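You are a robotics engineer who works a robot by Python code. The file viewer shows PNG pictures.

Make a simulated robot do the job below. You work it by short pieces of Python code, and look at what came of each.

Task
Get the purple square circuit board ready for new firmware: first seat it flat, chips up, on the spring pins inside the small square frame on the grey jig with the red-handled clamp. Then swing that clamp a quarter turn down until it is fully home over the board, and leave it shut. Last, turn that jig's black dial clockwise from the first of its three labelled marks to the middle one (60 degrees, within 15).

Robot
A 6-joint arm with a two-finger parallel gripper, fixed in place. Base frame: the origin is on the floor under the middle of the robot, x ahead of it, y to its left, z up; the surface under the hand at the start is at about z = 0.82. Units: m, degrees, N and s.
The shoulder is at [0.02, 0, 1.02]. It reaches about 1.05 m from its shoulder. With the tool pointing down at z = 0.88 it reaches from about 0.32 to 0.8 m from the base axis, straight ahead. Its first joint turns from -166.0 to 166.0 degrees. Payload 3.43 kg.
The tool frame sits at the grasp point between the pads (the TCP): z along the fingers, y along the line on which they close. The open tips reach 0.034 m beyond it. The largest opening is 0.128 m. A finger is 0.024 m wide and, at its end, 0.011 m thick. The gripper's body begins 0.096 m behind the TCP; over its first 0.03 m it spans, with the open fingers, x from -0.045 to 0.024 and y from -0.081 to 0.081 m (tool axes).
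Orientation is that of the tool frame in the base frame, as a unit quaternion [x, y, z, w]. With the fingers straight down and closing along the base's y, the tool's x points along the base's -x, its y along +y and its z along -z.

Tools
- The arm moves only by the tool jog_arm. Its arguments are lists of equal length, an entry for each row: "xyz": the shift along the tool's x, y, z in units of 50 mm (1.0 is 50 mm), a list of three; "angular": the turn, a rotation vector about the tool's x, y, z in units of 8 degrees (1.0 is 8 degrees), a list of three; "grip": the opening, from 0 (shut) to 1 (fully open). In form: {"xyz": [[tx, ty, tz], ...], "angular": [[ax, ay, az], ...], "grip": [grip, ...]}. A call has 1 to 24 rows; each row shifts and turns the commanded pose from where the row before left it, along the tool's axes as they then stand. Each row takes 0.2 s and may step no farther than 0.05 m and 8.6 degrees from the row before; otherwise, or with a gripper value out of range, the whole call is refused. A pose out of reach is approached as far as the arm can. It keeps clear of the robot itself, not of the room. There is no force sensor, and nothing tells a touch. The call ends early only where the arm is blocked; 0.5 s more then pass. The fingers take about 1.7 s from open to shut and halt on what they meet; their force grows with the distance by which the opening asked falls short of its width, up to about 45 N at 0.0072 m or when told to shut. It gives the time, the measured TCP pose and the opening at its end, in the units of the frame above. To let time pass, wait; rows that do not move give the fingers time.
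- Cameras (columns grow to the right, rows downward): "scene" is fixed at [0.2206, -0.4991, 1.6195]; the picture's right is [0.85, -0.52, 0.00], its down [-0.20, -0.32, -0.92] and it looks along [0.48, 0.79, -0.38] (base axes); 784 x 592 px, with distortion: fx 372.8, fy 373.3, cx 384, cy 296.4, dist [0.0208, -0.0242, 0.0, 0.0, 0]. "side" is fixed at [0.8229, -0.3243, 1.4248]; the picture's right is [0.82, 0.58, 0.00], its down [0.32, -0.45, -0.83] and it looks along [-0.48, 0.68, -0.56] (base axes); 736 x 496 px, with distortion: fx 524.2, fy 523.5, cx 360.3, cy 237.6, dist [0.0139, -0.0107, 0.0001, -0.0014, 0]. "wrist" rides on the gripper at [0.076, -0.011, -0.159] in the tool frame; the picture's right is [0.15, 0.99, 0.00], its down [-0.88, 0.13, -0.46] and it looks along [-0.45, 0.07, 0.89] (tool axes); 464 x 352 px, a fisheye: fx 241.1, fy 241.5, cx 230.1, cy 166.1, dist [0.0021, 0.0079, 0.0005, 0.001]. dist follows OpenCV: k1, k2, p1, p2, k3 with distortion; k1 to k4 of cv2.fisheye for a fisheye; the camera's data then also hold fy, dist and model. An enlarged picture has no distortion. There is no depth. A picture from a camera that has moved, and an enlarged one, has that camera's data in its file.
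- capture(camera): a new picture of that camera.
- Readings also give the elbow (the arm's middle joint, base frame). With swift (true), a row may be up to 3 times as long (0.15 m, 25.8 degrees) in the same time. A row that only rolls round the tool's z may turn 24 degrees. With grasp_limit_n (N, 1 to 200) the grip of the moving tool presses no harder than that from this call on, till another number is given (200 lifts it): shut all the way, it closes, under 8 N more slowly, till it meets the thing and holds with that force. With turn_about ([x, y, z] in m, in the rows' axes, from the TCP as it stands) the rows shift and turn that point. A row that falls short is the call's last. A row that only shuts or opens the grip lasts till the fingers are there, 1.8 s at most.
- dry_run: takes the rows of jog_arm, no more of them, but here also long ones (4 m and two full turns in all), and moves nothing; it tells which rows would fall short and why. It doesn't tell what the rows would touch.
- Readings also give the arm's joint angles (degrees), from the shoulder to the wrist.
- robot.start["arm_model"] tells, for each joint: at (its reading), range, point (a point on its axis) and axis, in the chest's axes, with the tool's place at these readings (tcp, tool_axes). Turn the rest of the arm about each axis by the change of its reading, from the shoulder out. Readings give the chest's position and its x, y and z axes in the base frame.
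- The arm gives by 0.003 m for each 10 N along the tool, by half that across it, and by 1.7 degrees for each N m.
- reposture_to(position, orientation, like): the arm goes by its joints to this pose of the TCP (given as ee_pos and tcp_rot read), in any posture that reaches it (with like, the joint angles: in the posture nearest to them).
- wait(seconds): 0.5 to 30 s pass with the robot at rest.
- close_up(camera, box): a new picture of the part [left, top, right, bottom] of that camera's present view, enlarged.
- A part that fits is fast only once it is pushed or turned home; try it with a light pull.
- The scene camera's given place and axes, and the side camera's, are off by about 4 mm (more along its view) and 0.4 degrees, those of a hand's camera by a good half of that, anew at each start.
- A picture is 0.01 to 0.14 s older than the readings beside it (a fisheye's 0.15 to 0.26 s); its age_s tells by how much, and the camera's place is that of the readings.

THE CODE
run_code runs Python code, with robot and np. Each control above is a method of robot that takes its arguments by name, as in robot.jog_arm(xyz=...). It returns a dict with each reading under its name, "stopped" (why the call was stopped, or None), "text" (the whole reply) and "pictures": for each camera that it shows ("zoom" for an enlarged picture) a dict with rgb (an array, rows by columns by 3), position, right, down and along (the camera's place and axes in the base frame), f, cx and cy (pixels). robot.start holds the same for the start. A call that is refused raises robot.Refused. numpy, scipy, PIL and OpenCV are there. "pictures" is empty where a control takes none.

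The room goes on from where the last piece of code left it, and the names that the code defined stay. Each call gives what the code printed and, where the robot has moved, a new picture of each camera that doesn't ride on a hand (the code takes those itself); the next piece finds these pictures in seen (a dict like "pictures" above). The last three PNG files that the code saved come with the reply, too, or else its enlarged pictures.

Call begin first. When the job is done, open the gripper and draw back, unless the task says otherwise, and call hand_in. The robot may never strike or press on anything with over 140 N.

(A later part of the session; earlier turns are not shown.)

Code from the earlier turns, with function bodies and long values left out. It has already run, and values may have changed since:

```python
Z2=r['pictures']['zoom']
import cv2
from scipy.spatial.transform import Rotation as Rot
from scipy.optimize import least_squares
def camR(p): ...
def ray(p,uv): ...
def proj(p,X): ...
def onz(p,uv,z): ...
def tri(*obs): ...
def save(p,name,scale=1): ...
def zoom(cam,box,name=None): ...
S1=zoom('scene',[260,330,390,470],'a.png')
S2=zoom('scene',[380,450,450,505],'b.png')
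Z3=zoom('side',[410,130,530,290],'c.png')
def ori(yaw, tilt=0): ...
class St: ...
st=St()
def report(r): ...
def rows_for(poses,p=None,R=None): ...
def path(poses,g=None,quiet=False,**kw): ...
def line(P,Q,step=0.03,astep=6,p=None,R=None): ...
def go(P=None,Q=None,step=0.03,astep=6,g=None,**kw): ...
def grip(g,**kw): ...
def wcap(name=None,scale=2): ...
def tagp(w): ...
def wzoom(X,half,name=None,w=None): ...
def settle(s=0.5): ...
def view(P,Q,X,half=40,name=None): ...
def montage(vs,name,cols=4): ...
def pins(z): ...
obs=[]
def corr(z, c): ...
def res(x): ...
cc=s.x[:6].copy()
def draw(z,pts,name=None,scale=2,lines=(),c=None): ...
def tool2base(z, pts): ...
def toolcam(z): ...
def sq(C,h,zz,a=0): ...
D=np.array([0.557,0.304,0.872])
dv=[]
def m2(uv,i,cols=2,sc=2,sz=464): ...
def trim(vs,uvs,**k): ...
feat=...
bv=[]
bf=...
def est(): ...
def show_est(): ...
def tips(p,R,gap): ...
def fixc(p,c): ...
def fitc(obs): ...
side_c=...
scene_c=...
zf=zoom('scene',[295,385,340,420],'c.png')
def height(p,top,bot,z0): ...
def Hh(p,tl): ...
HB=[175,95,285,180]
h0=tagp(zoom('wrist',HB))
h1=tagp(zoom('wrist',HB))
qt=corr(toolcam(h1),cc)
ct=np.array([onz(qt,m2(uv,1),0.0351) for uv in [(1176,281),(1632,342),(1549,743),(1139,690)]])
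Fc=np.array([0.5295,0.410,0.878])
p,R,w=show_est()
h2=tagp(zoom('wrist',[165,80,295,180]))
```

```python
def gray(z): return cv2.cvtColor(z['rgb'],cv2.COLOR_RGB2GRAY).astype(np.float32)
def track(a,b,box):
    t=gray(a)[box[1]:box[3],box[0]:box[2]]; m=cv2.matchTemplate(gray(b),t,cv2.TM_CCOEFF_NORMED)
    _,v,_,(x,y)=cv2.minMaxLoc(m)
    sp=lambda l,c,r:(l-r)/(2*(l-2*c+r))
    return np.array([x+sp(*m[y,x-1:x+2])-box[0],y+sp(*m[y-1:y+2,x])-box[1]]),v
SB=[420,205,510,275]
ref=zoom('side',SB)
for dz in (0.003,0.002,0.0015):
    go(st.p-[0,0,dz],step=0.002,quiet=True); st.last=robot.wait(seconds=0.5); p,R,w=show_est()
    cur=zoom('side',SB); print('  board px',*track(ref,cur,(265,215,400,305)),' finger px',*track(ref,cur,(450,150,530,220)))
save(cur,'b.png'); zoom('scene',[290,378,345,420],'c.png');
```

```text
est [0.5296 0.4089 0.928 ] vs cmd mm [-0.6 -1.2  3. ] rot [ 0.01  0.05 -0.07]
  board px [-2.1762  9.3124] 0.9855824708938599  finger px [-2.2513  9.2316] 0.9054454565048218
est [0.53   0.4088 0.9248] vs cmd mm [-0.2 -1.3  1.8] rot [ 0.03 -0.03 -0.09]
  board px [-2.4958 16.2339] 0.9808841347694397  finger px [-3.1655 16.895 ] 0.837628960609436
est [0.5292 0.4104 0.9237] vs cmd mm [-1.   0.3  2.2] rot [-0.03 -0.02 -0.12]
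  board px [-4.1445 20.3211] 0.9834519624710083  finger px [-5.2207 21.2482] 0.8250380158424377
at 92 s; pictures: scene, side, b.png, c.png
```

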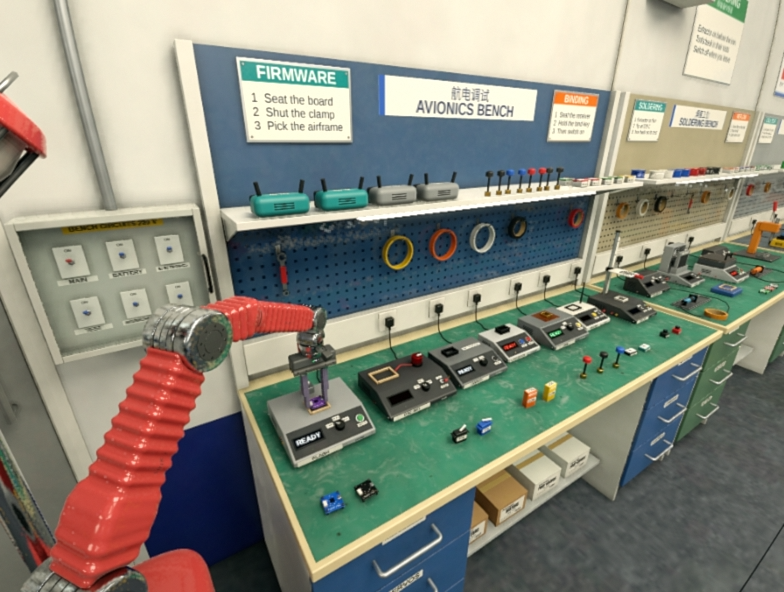

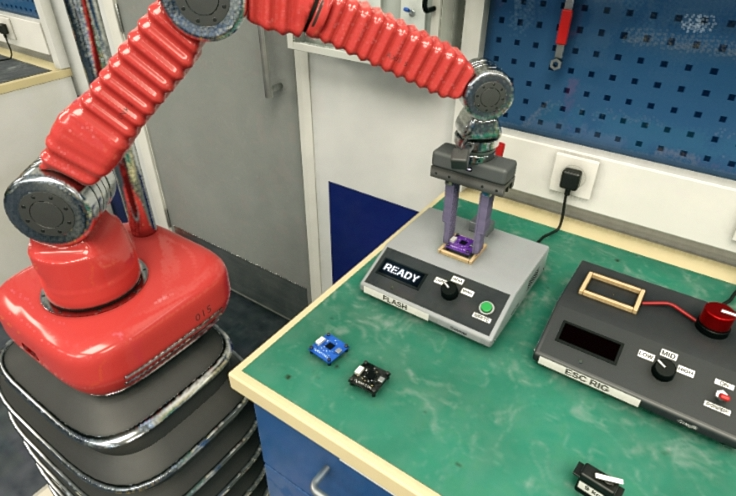

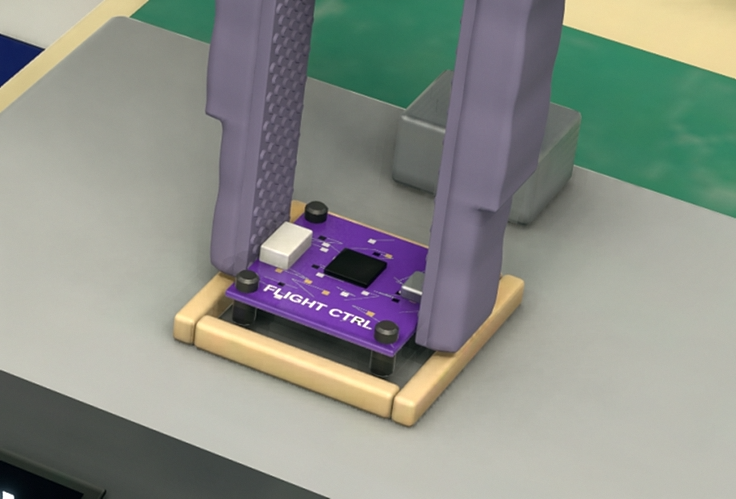

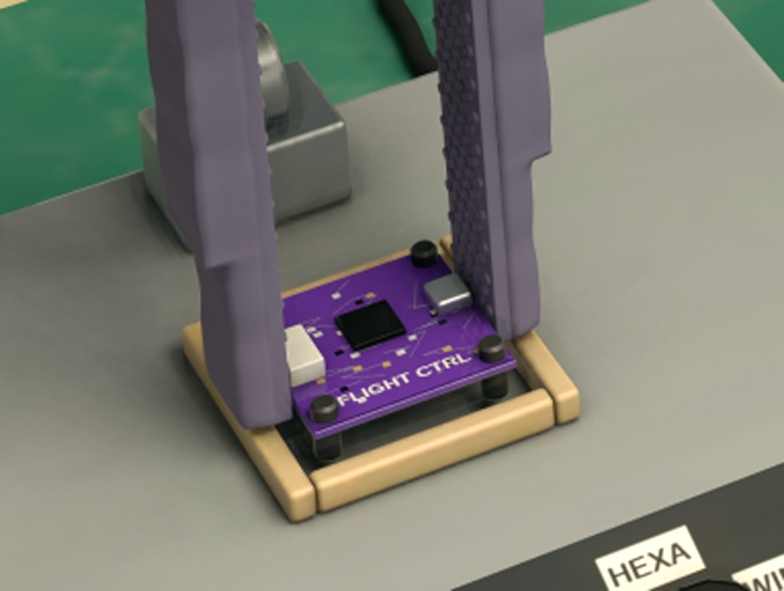

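```python
prev=20.32
for k in range(4):
    go(st.p-[0,0,0.0012],step=0.002,quiet=True); st.last=robot.wait(seconds=0.5); p,R,w=show_est()
    cur=zoom('side',SB); d,v=track(ref,cur,(265,215,400,305)); print('  board px',d,v,' finger px',*track(ref,cur,(450,150,530,220)))
    if d[1]-prev<1.5: break
    prev=d[1]
save(cur,'b.png'); zoom('scene',[290,378,345,420],'c.png'); h2=tagp(zoom('wrist',[165,80,295,180])); save(h2,'a.png',2)
```

```text
est [0.5292 0.4092 0.9228] vs cmd mm [-1.  -0.9  2.5] rot [-0.06 -0.07 -0.12]
  board px [-6.4726 23.9181] 0.9853372573852539  finger px [-7.7838 25.131 ] 0.7980223894119263
est [0.5292 0.4088 0.9215] vs cmd mm [-1.  -1.3  2.4] rot [-0.04 -0.05 -0.14]
  board px [-5.5949 25.9828] 0.9870012402534485  finger px [-7.0233 27.1916] 0.7902106642723083
est [0.5289 0.4088 0.9215] vs cmd mm [-1.3 -1.3  3.6] rot [ 0.   -0.09 -0.12]
  board px [-6.6291 25.4814] 0.9702669978141785  finger px [-8.3408 26.5232] 0.7943552732467651
at 95 s; pictures: scene, side, b.png, c.png, a.png
```

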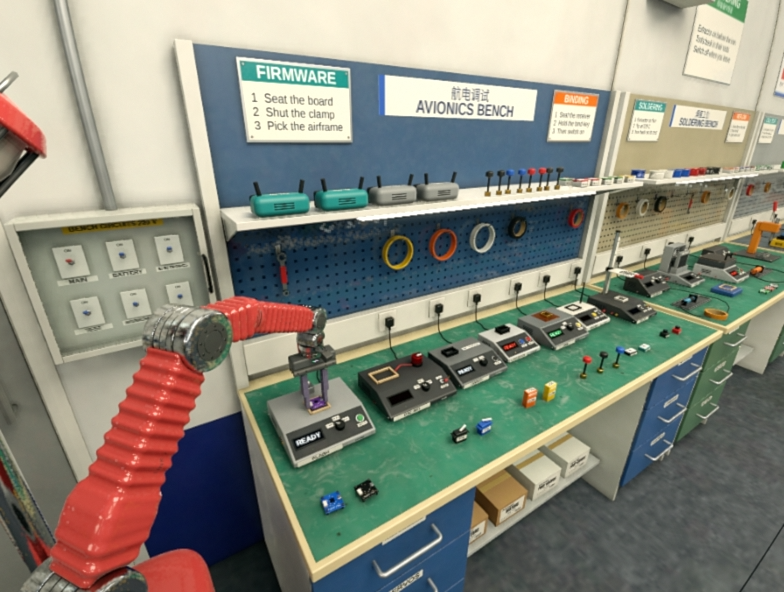

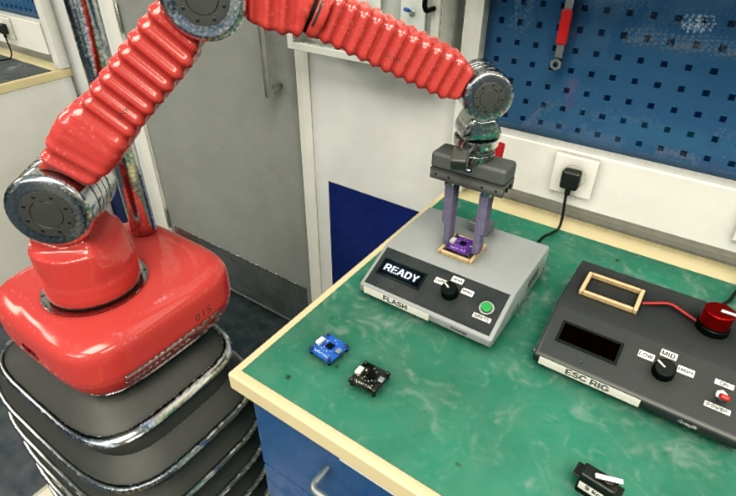

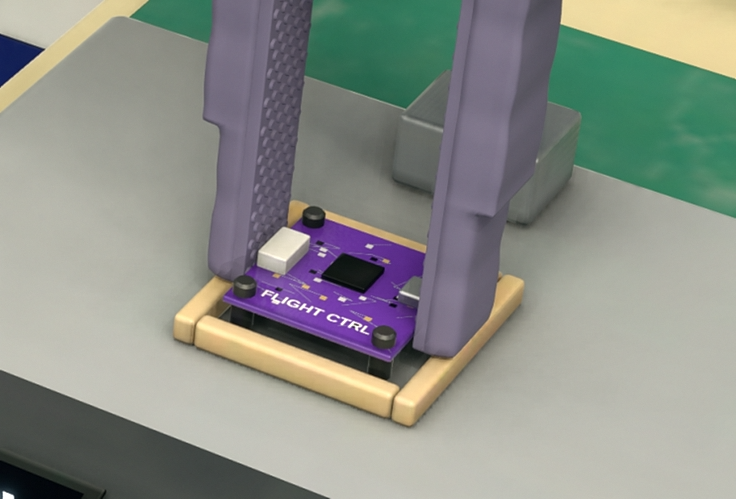

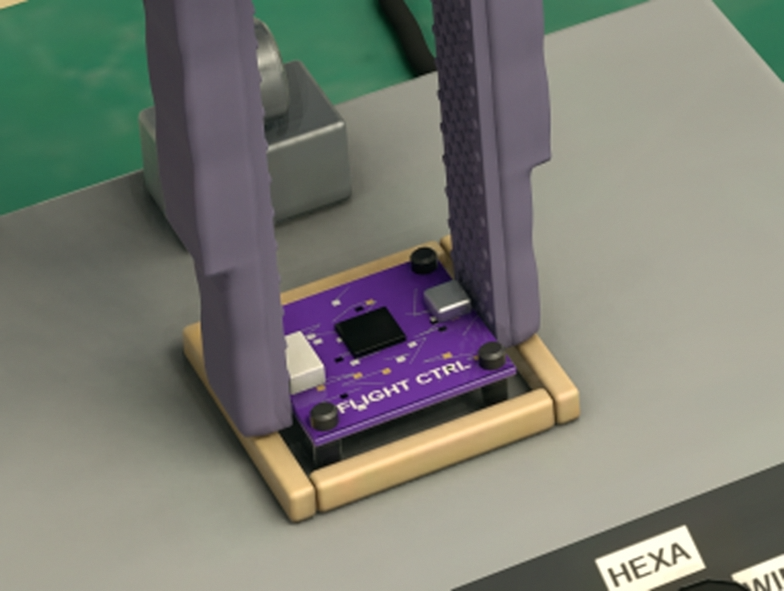

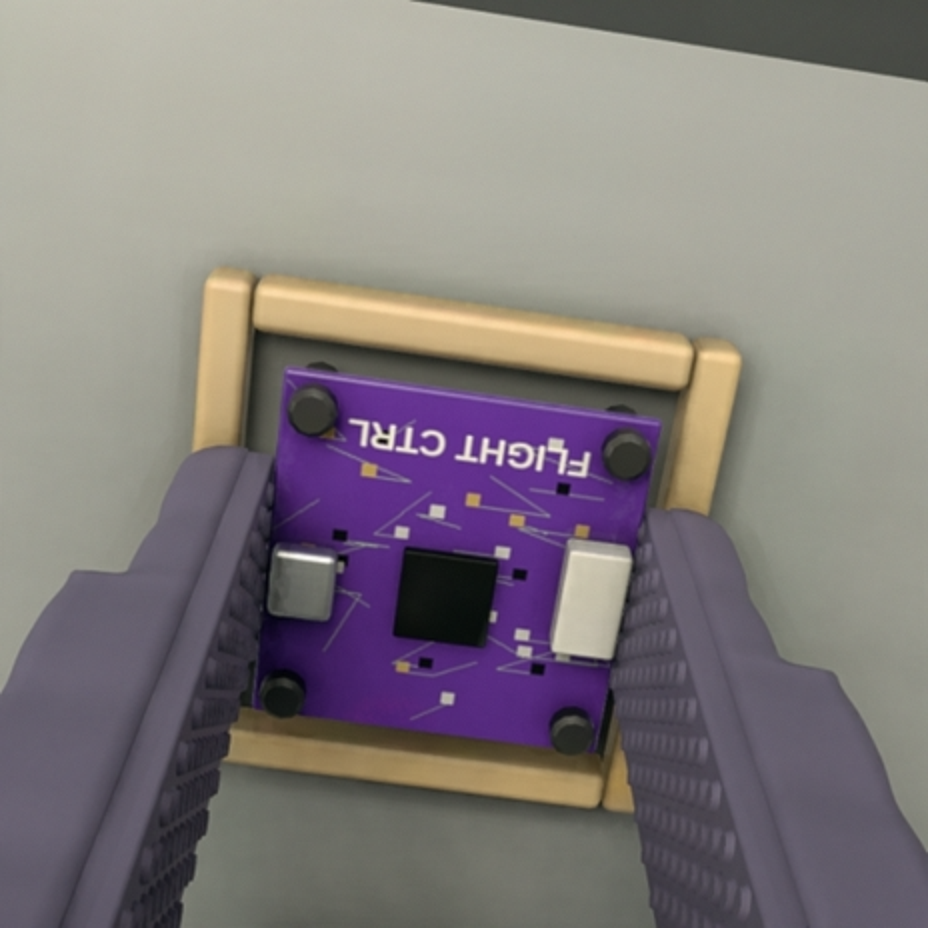

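```python
go(st.p+[0,0,0.001],step=0.002,quiet=True)
grip(0.5); settle(0.8)
cur=zoom('side',SB); print('  board px',*track(ref,cur,(265,215,400,305)))
go(st.p+[0,0,0.02],step=0.005); go([0.5295,0.39,0.985],step=0.015); settle(0.6)
w=wcap(); z=wzoom(Fc,50,None,w); save(z,'a.png',2); zb_top=z
cur=zoom('side',SB,'b.png'); print('  board px',*track(ref,cur,(265,215,400,305))); seated_side=cur
seated_scene=zoom('scene',[290,378,345,420],'c.png');
```

```text
t 96.2 pos [0.5294 0.4084 0.9226] err mm [-0.8 -1.7  3.7] rot err [ 0.    0.   -0.08] gap 0.064 q [-38.8, 37.3, 0.0, 78.4, 0.0, 64.3, -51.2] stopped None
t 97.0 pos [0.5293 0.4084 0.9225] err mm [-0.9 -1.7  3.6] rot err [ 0.   -0.16 -0.08] gap 0.0641 q [-38.8, 37.2, 0.0, 78.6, -0.1, 64.1, -51.1] stopped None
  board px [-8.6806 35.0998] 0.9583150744438171
t 98.4 pos [0.5296 0.4093 0.941 ] err mm [-0.6 -0.8  2.1] rot err [ 0.    0.   -0.08] gap 0.0641 q [-38.8, 36.4, 0.0, 77.0, 0.0, 66.5, -51.2] stopped None
t 99.6 pos [0.5293 0.3892 0.9868] err mm [-0.2 -0.8  1.8] rot err [ 0.08 -0.08 -0.08] gap 0.0641 q [-37.4, 32.5, 0.0, 76.8, 0.0, 70.6, -52.5] stopped None
t 100.2 pos [0.5294 0.3893 0.9867] err mm [-0.1 -0.7  1.7] rot err [ 0.    0.   -0.08] gap 0.0641 q [-37.4, 32.5, 0.0, 76.8, 0.0, 70.7, -52.5] stopped None
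  board px [-8.6807 35.0906] 0.9538367986679077
at 100 s; pictures: scene, side, a.png, b.png, c.png
```

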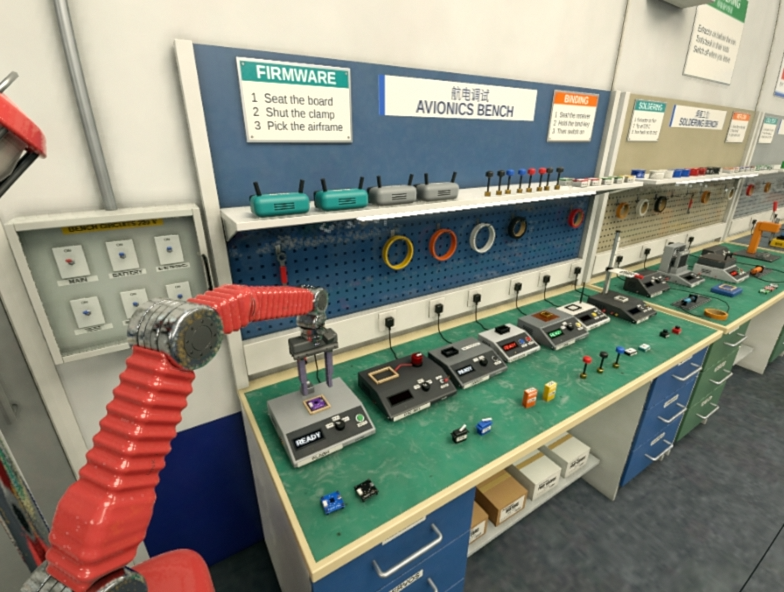

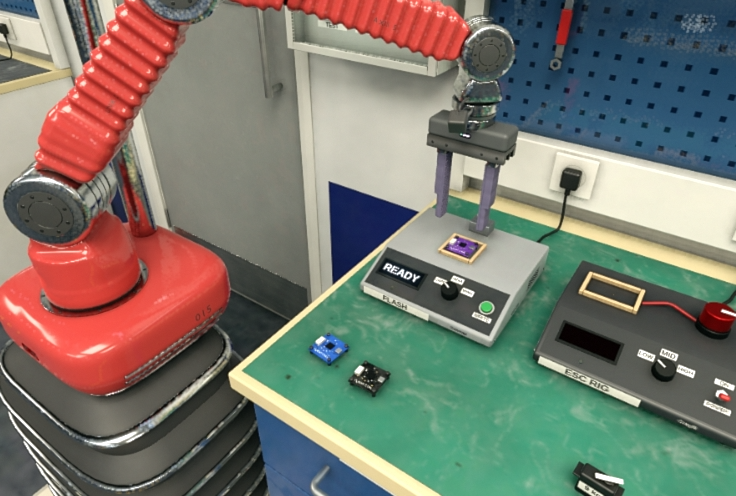

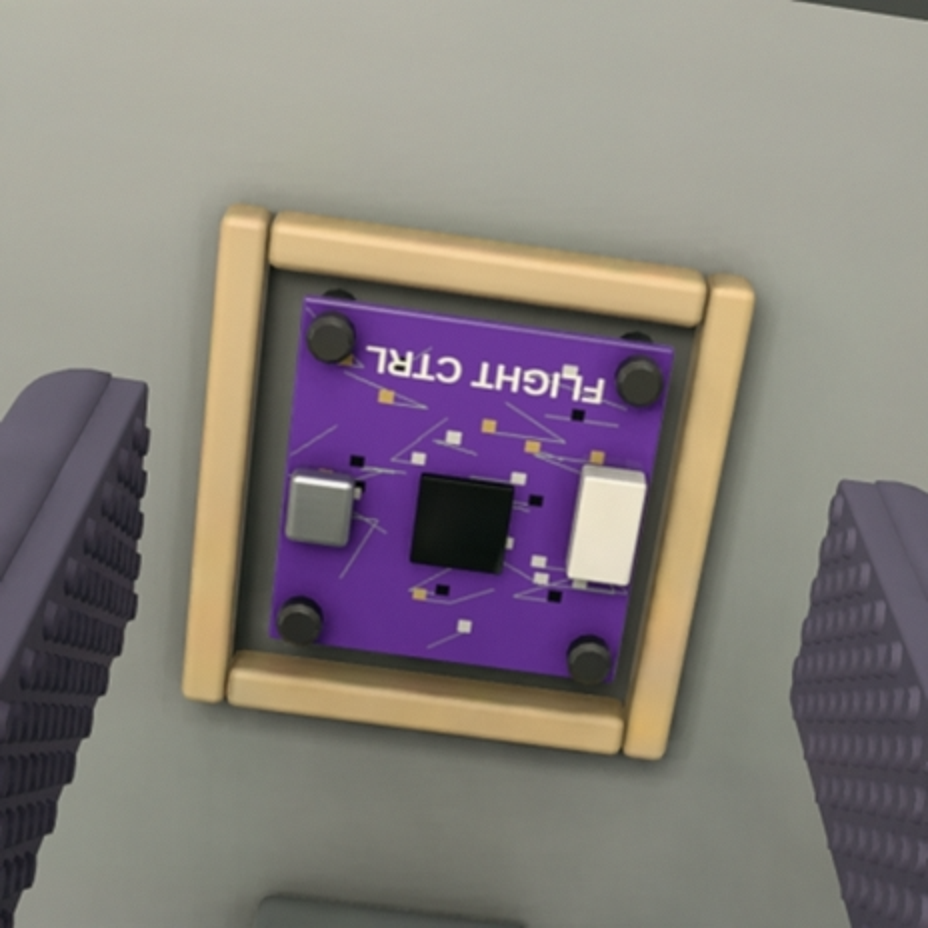

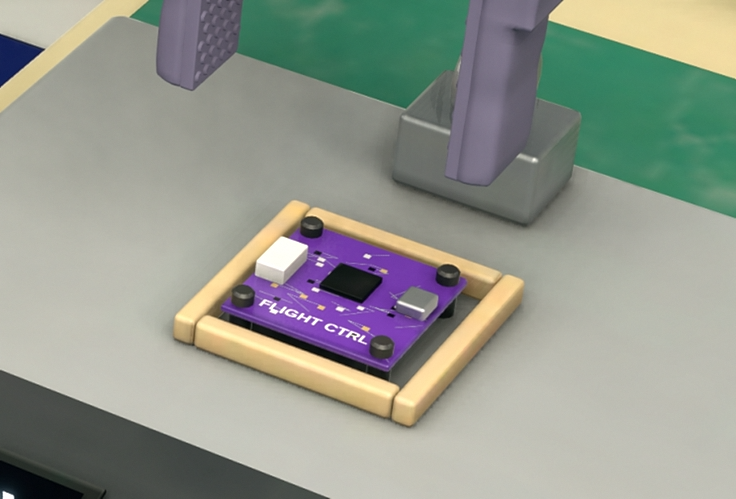

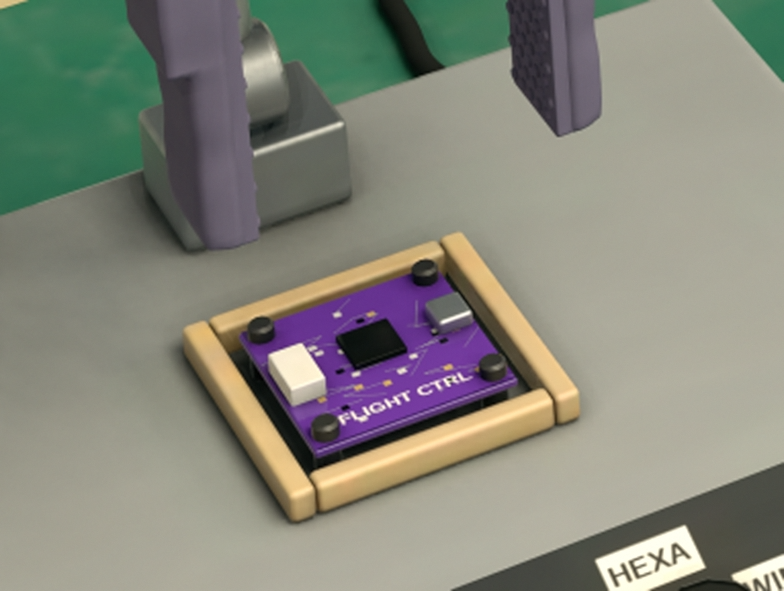

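```python
go([0.50,0.33,1.03],step=0.025)
go([0.42,0.33,1.05],ori(0))
Qs=Rot.from_euler('y',-35,degrees=True)*ori(0)
print(Qs.apply([0,0,1]))
xyz,ang=rows_for([(np.array([0.42,0.33,1.05]),Qs),(np.array([0.42,0.45,1.02]),Qs)])
print(robot.dry_run(xyz=xyz,angular=ang,grip=[1,1])['text'])
settle()
cs_side=zoom('side',[440,130,540,245],'b.png'); cs_scene=zoom('scene',[270,335,345,400],'c.png')
```

```text
t 101.5 pos [0.4981 0.3294 1.0321] err mm [-1.9 -0.6  2.1] rot err [ 0.08 -0.08 -0.08] gap 0.0641 q [-34.5, 21.9, 0.0, 86.7, 0.0, 71.2, -55.4] stopped None
t 105.2 pos [0.419  0.3296 1.0511] err mm [-1.  -0.4  1.1] rot err [ 0.    0.   -0.23] gap 0.0641 q [-39.7, 12.4, 0.0, 97.2, 0.0, 70.3, 39.9] stopped None
[ 0.5736  0.     -0.8192]
every row is in reach
t 105.7 pos [0.4192 0.3297 1.0514] err mm [-0.8 -0.3  1.4] rot err [ 0.    0.   -0.11] gap 0.0641 q [-39.7, 12.5, 0.0, 97.1, 0.0, 70.4, 39.7] stopped None
at 106 s; pictures: scene, side, b.png, c.png
```

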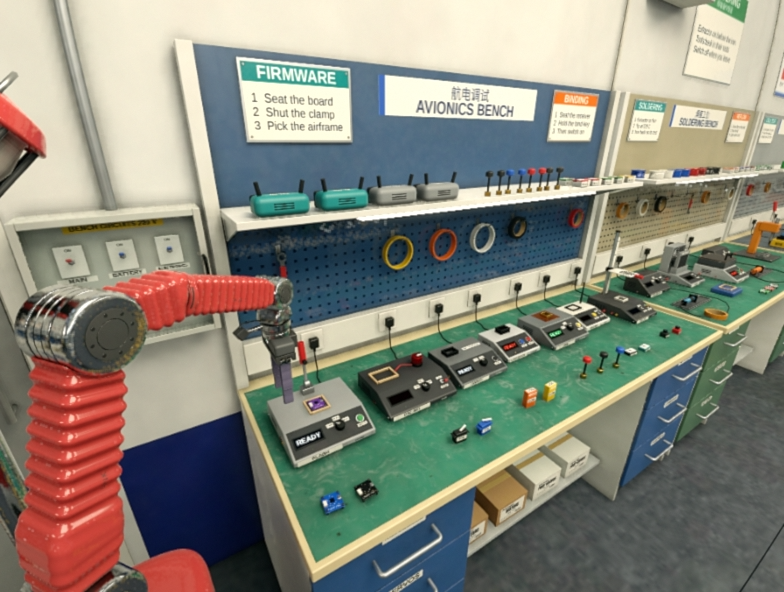

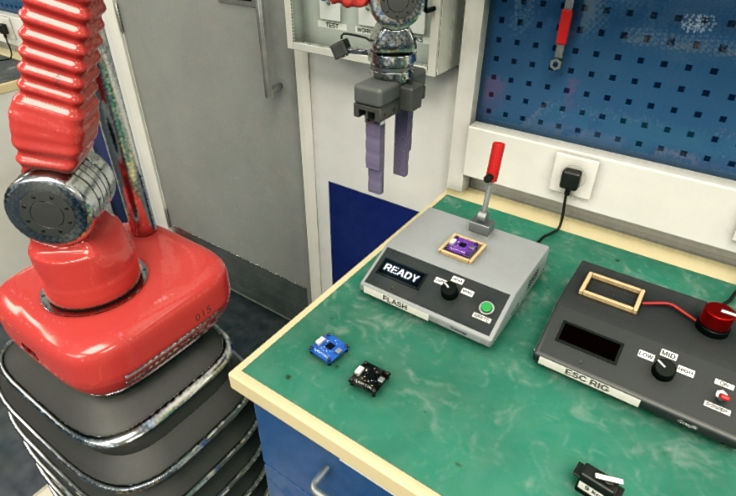

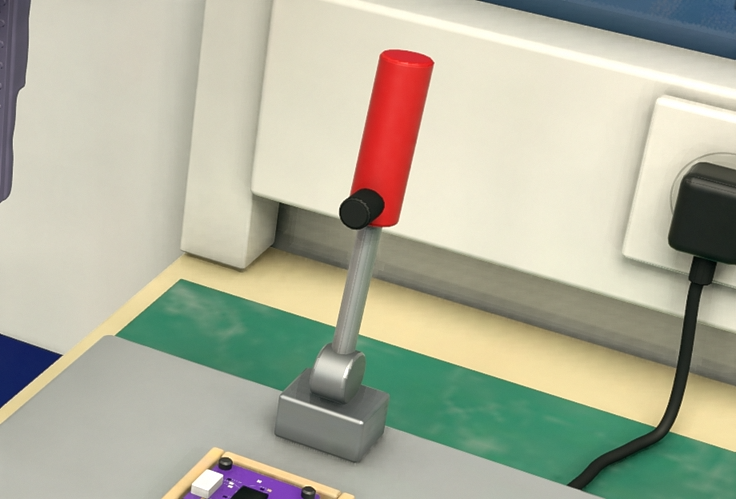

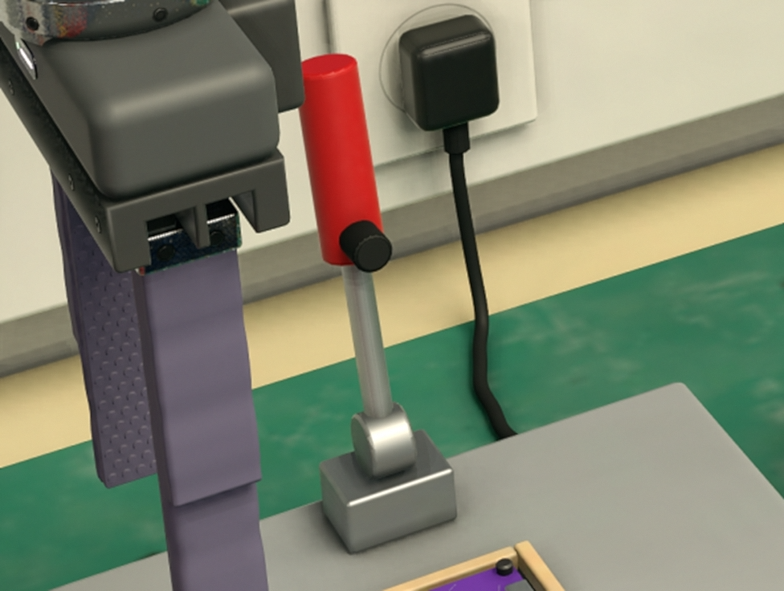

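```python
go([0.42,0.33,1.03],Qs,g=1.0,astep=5)
tv=[]
tv.append(view([0.43,0.31,0.95],Qs,D,half=45))
go([0.42,0.33,1.0],quiet=True)
CL=np.array([0.53,0.49,0.965])
tv.append(view([0.42,0.47,1.02],Qs,CL,half=80))
save(tv[-1]['w'],'b.png',2)
tv.append(view([0.42,0.47,0.98],Qs,[0.53,0.46,0.90],half=60))
montage([cv2.resize(v['rgb'],None,fx=2,fy=2,interpolation=cv2.INTER_CUBIC) for v in tv],'a.png',2)
```

```text
t 107.4 pos [0.4183 0.3284 1.0309] err mm [-1.7 -1.6  0.9] rot err [-0.07  0.09 -0.14] gap 0.1281 q [-52.2, 2.0, 0.0, 119.8, -41.5, 43.2, 79.6] stopped None
cmd [0.43 0.31 0.95] err [-0.2 -0.6  2.4] [-0.07  0.2  -0.14] cam off meas [ 0.0778 -0.0122 -0.1609] cmd [ 0.076  -0.0123 -0.1632]
cmd [0.42 0.47 1.02] err [-3.2 -1.1  0.6] [-0.07  0.2  -0.14] cam off meas [ 0.0774 -0.011  -0.1584] cmd [ 0.0792 -0.0116 -0.161 ]
cmd [0.42 0.47 0.98] err [-1.1 -0.3  0.7] [-0.07  0.2  -0.14] cam off meas [ 0.0764 -0.0111 -0.1578] cmd [ 0.0763 -0.0109 -0.1593]
at 114 s; pictures: scene, side, b.png, a.png
```

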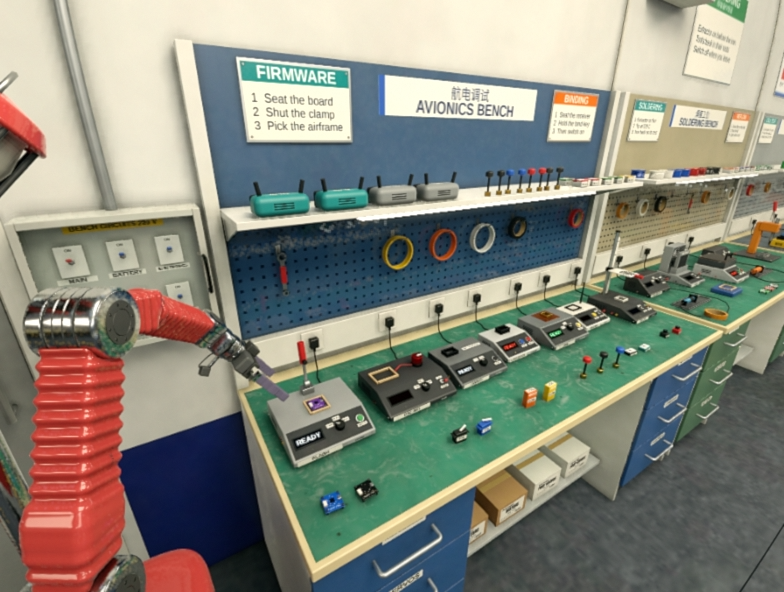

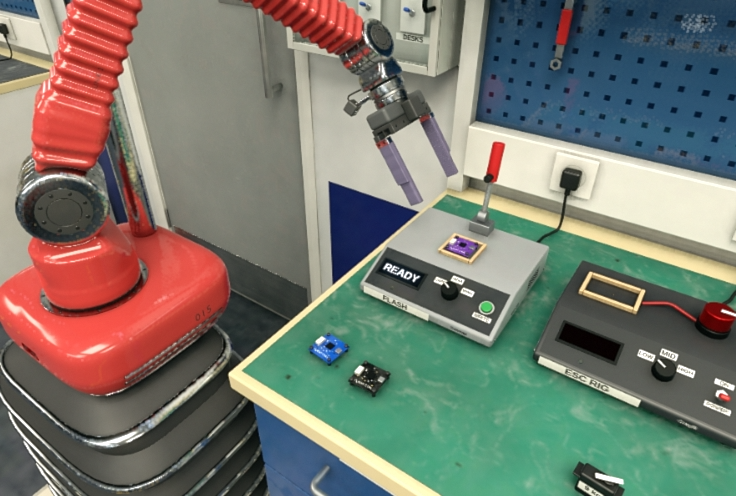

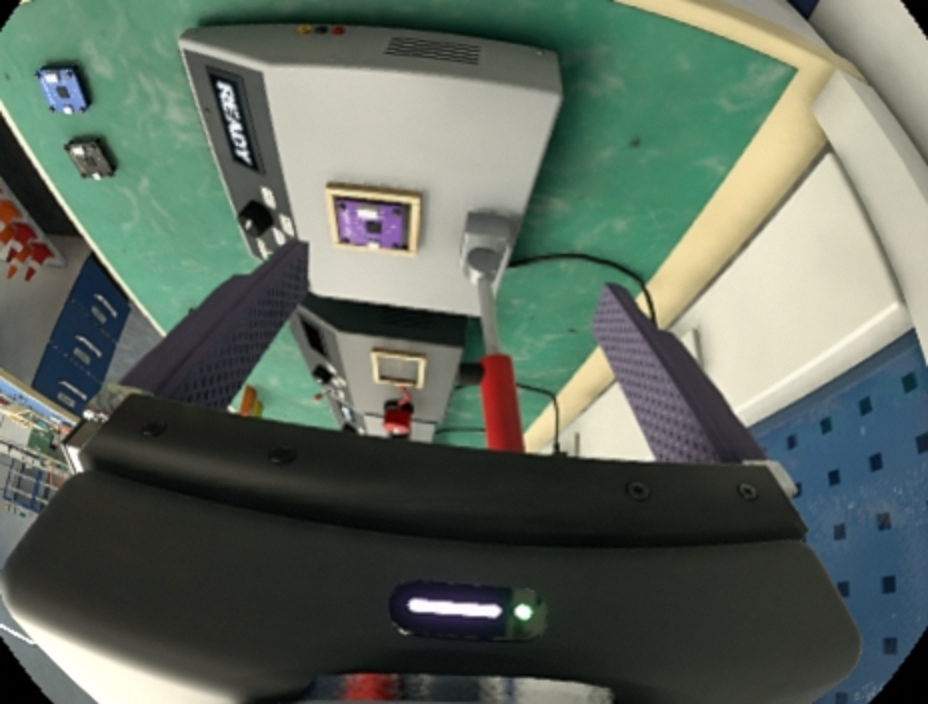

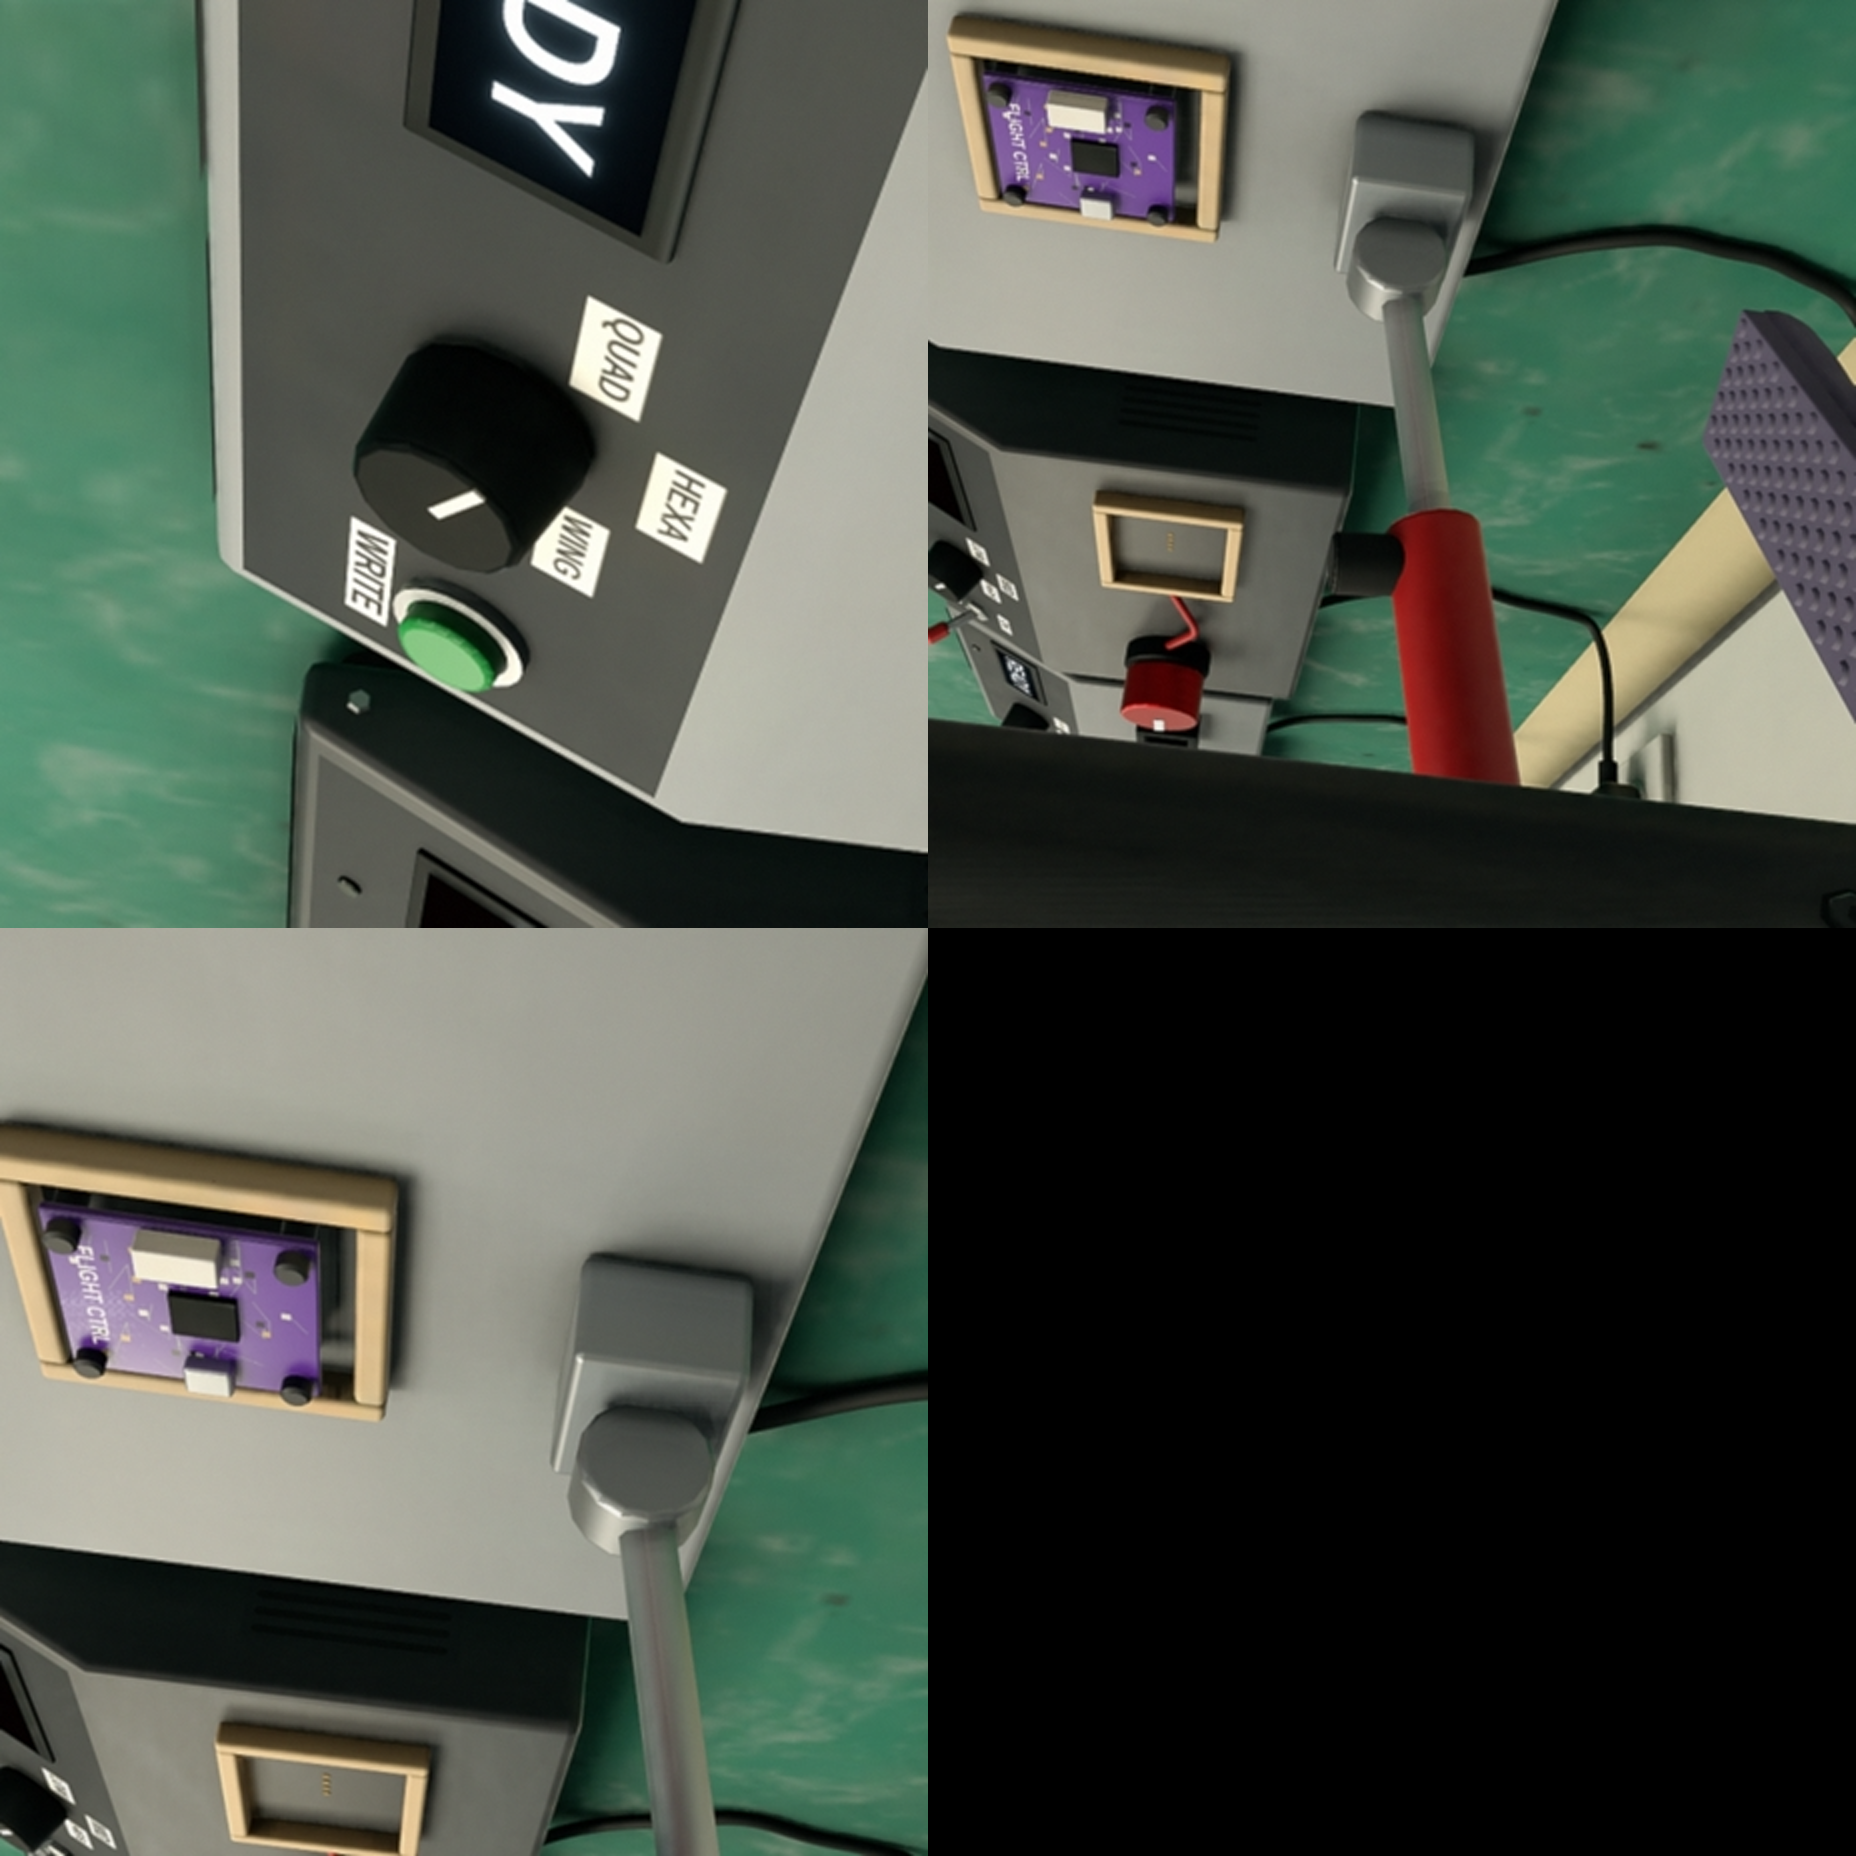

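```python
OB=[]  # (pic, kind, uv, key)
for z_,uv in obs:
    for i in (0,3): OB.append((z_,'w',uv[i],'pin%d'%i))
for k,u in feat.items():
    for i,uv in enumerate(u): OB.append((dv[i],'w',m2(uv,i),'d'+k))
for k,uv in dict(pin=(434,513),pout=(480,496),h1=(636,527),h2=(659,453),h3=(727,490),h4=(702,562),w1=(351,517),w2=(396,540),q=(589,296)).items(): OB.append((tv[0],'w',m2(uv,0),'d'+k))
for k in ('sA','sB','sC','sD','w'):
    for i,uv in enumerate(bf[k]): OB.append((bv[i],'w',m2(uv,i),'b'+k))
for k,a,b in [('A',(255,174),(288,306)),('B',(406,149),(314,180)),('C',(460,285),(470,207)),('D',(302,312),(449,336))]:
    OB.append((Z2,'side',a,'bs'+k)); OB.append((S2,'scene',b,'bs'+k))
for k,a,b,c,d,e in [('A',(330,338),(1014,197),(90,1366),(381,343),(492,362)),('B',(639,383),(999,97),(62,1240),(242,292),(326,423)),('C',(589,663),(1157,119),(291,1272),(311,223),(260,325)),('D',(299,624),(1158,217),(296,1395),(448,271),(425,268))]:
    OB+= [(zb_top,'w',m2(a,0),'f'+k),(tv[1],'w',m2(b,1),'f'+k),(tv[2],'w',m2(c,2),'f'+k),(seated_side,'side',d,'f'+k),(seated_scene,'scene',e,'f'+k)]
OB+=[(zf,'scene',(346,351),'pin0'),(zf,'scene',(414,327),'pin3'),(zf,'scene',(699,485),'dh4'),(zf,'scene',(719,527),'dh1'),(zf,'scene',(621,566),'dh2'),(zf,'scene',(604,522),'dh3')]
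keys=sorted({o[3] for o in OB}); wp=[]
for o in OB:
    if o[1]=='w' and not any(o[0] is a for a in wp): wp.append(o[0])
widx=lambda p:[i for i,a in enumerate(wp) if a is p][0]
WI=[widx(o[0]) if o[1]=='w' else -1 for o in OB]
def camfor(p,kind,x,j=None):
    if kind=='w':
        q=corr(p,x[:6])
        if j is not None: q['position']=q['position']+j*1e-3
        return q
    return fixc(p,x[6:12] if kind=='side' else x[12:18])
x0=np.r_[cc,side_c,scene_c]
X0=np.array([tri(*[(camfor(o[0],o[1],x0),o[2]) for o in OB if o[3]==k])[0] for k in keys])
def fres(x):
    X=x[18:18+3*len(keys)].reshape(-1,3)*1e-3; J=x[18+3*len(keys):].reshape(-1,3); r=[]; cache={}
    for o,wi in zip(OB,WI):
        if id(o[0]) not in cache: cache[id(o[0])]=camfor(o[0],o[1],x,J[wi] if wi>=0 else None)
        q=cache[id(o[0])]; c=camR(q)@(X[keys.index(o[3])]-q['position'])
        r+=[(q['f']*c[0]/c[2]+q['cx']-o[2][0])/q['f']*c[2]*1e3/0.2,(q['f']*c[1]/c[2]+q['cy']-o[2][1])/q['f']*c[2]*1e3/0.2]
    return np.r_[r,J.ravel()/0.6,x[:3]/0.25,x[3:6]/3,x[6:9]/0.4,x[9:12]/5,x[12:15]/0.4,x[15:18]/5]
sb=least_squares(fres,np.r_[x0,X0.ravel()*1e3,np.zeros(3*len(wp))],max_nfev=15)
sd=np.sqrt(np.diag(np.linalg.inv(sb.jac.T@sb.jac)))
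print(sb.x[:18],sd[:18],np.sqrt(np.mean(sb.fun[:2*len(OB)]**2))*0.2)
PT=dict(zip(keys,sb.x[18:18+3*len(keys)].reshape(-1,3)*1e-3))
for k in keys: print(k,PT[k])
```

```text
[-0.0309 -0.0651  0.0712  0.2259  2.3951 -0.7351 -0.0368 -0.0721 -0.0585
  2.9019 -4.532   1.1219  0.3627  0.0955 -0.0397  1.776   2.2008 -2.1027] [0.0915 0.1056 0.1216 0.6621 0.6106 1.1324 0.192  0.2311 0.084  2.795
 1.6819 3.3607 0.1561 0.1856 0.125  3.5779 2.1594 3.2251] 0.08325091040841827
bsA [0.634  0.0818 0.8304]
bsB [0.6605 0.1093 0.8304]
bsC [0.6881 0.0829 0.8304]
bsD [0.6616 0.0553 0.8303]
bw [0.6751 0.072  0.8279]
dh1 [0.5689 0.3302 0.8704]
dh2 [0.5482 0.3302 0.8703]
dh3 [0.5483 0.3397 0.8744]
dh4 [0.5689 0.3398 0.8744]
dpin [0.5579 0.3017 0.8786]
dpout [0.5474 0.3073 0.881 ]
dq [0.523  0.3172 0.8646]
dw1 [0.6091 0.2891 0.8521]
dw2 [0.6091 0.2965 0.8551]
fA [0.5477 0.39   0.8918]
fB [0.5098 0.3901 0.8918]
fC [0.5096 0.4281 0.8919]
fD [0.5478 0.4281 0.8919]
pin0 [0.5219 0.41   0.8795]
pin3 [0.5369 0.41   0.8795]
at 114 s; pictures: none, as the robot has not moved
```

```python
cc=sb.x[:6].copy(); side_c=sb.x[6:12].copy(); scene_c=sb.x[12:18].copy()
JJ=sb.x[18+3*len(keys):].reshape(-1,3)
q1=camfor(tv[1],'w',sb.x,JJ[widx(tv[1])]); q2=camfor(tv[2],'w',sb.x,JJ[widx(tv[2])])
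a_=fixc(cs_side,side_c); b_=fixc(cs_scene,scene_c)
def onx(p,uv,x):
    o,d=ray(p,uv); return o+d*(x-o[0])/d[0]
print('pad',*tri((a_,(355,212)),(b_,(373,253))))
print('top',*tri((a_,(407,59)),(b_,(329,65))))
print('hub',*tri((a_,(338,373)),(b_,(384,440))))
print('hub left face',*tri((q1,m2((1400,255),1)),(q2,m2((643,1463),2)),(b_,(362,446))))
for x in (0.52,0.521): print(onx(q1,m2((1400,255),1),x),onx(q2,m2((643,1463),2),x))
for nm,uv in [('rod lo',(1402,320)),('rod hi',(1427,500)),('h front lo',(1391,530)),('h back lo',(1479,520)),('h front',(1413,770)),('h back',(1519,780)),('pad lo',(1333,534)),('pad hi',(1330,594))]:
    print(nm,onx(q1,m2(uv,1),0.529))
for nm,uv in [('rod',(650,1560)),('rod',(686,1850))]: print(nm,onx(q2,m2(uv,2),0.529))
sc_=fixc(robot.start['pictures']['scene'],scene_c); sd_=fixc(robot.start['pictures']['side'],side_c)
print('plug',*tri((fixc(Z3,side_c),(682,155)),(fixc(S1,scene_c),(345,55))))
print('wrench',*tri((sd_,(555,64)),(sc_,(284,290))))
zsh=zoom('scene',[205,170,305,260],'a.png')
```

```text
pad [0.5298 0.4825 0.9926] [0.0004 0.0004]
top [0.5307 0.5136 1.0498] [0.0001 0.0001]
hub [0.53   0.4913 0.911 ] [0.0002 0.0002]
hub left face [0.5219 0.4905 0.9122] [0.0004 0.     0.0004]
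[0.52   0.4905 0.9141] [0.52   0.4903 0.9133]
[0.521  0.4906 0.9133] [0.521  0.4904 0.9127]
rod lo [0.529  0.4932 0.9267]
rod hi [0.529  0.5019 0.9747]
h front lo [0.529  0.4942 0.9833]
h back lo [0.529  0.5141 0.978 ]
h front [0.529  0.5022 1.0366]
h back [0.529  0.5244 1.0362]
pad lo [0.529  0.4812 0.9861]
pad hi [0.529  0.4818 1.0004]
rod [0.529  0.4938 0.9267]
rod [0.529  0.5026 0.9767]
plug [0.6309 0.6786 0.9388] [0.0004 0.0004]
wrench [0.5486 0.7038 1.1523] [0.0052 0.0052]
at 114 s; pictures: a.png
```

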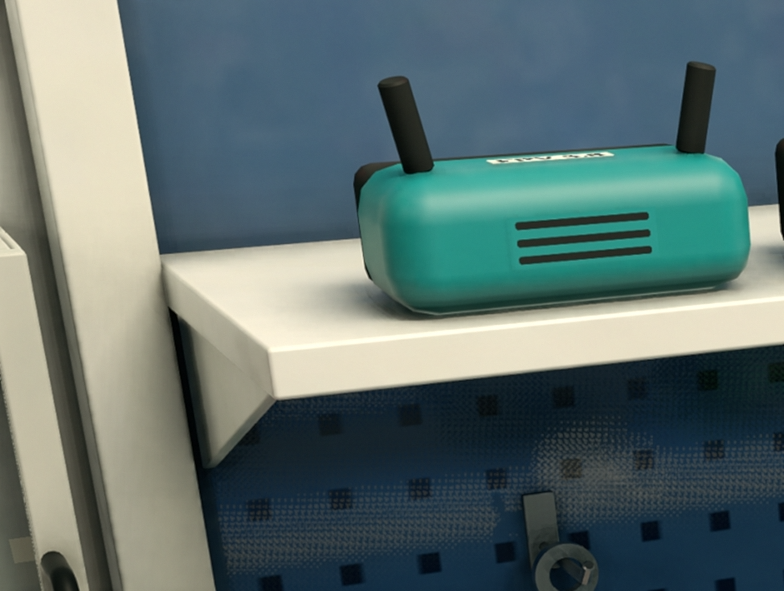

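```python
zq=fixc(zsh,scene_c)
def ony(p,uv,y):
    o,d=ray(p,uv); return o+d*(y-o[1])/d[1]
for yw in (0.70,0.73,0.76):
    Pb=ony(zq,(163,255),yw); Pf=onz(zq,(271,350),Pb[2]); print(Pb,Pf,ony(zq,(274,399),Pf[1]))
go([0.42,0.36,1.03],quiet=True)
go([0.45,0.34,1.05],ori(0),astep=5,quiet=True)
go([0.47,0.36,1.055],ori(90),g=0.0,grasp_limit_n=30)
go([0.48,0.44,1.058],ori(90),step=0.02); settle(); print(st.last['elbow'])
xyz,ang=rows_for([(np.array([0.48,0.55,1.06]),st.R),(np.array([0.5295,0.55,1.06]),st.R),(np.array([0.5295,0.45,1.05]),st.R),(np.array([0.5295,0.38,0.955]),st.R)])
print(robot.dry_run(xyz=xyz,angular=ang,grip=[0]*4)['text'])
zoom('scene',[200,190,400,380],'a.png');
```

```text
[0.3896 0.7    1.4456] [0.385  0.4455 1.4456] [0.3834 0.4455 1.428 ]
[0.3938 0.73   1.4413] [0.389  0.4691 1.4413] [0.3875 0.4691 1.4232]
[0.398 0.76  1.437] [0.3931 0.4927 1.437 ] [0.3915 0.4927 1.4185]
t 120.7 pos [0.4685 0.3592 1.0546] err mm [-1.5 -0.8 -0.4] rot err [0.08 0.08 0.  ] gap 0.0319 q [-38.6, 20.5, 0.0, 85.3, 0.1, 74.1, -51.5] stopped None
t 122.4 pos [0.4787 0.44   1.0565] err mm [-1.3  0.  -1.5] rot err [-0.24  0.24  0.24] gap 0.0001 q [-43.8, 30.1, 0.0, 70.5, 0.0, 79.7, -46.4] stopped None
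t 122.9 pos [0.4788 0.4397 1.0566] err mm [-1.2 -0.3 -1.4] rot err [-0.24  0.24  0.24] gap 0.0001 q [-43.7, 30.0, 0.0, 70.7, 0.1, 79.5, -46.5] stopped None
[0.1902, 0.1623, 1.3449]
every row is in reach
at 123 s; pictures: scene, side, a.png
```

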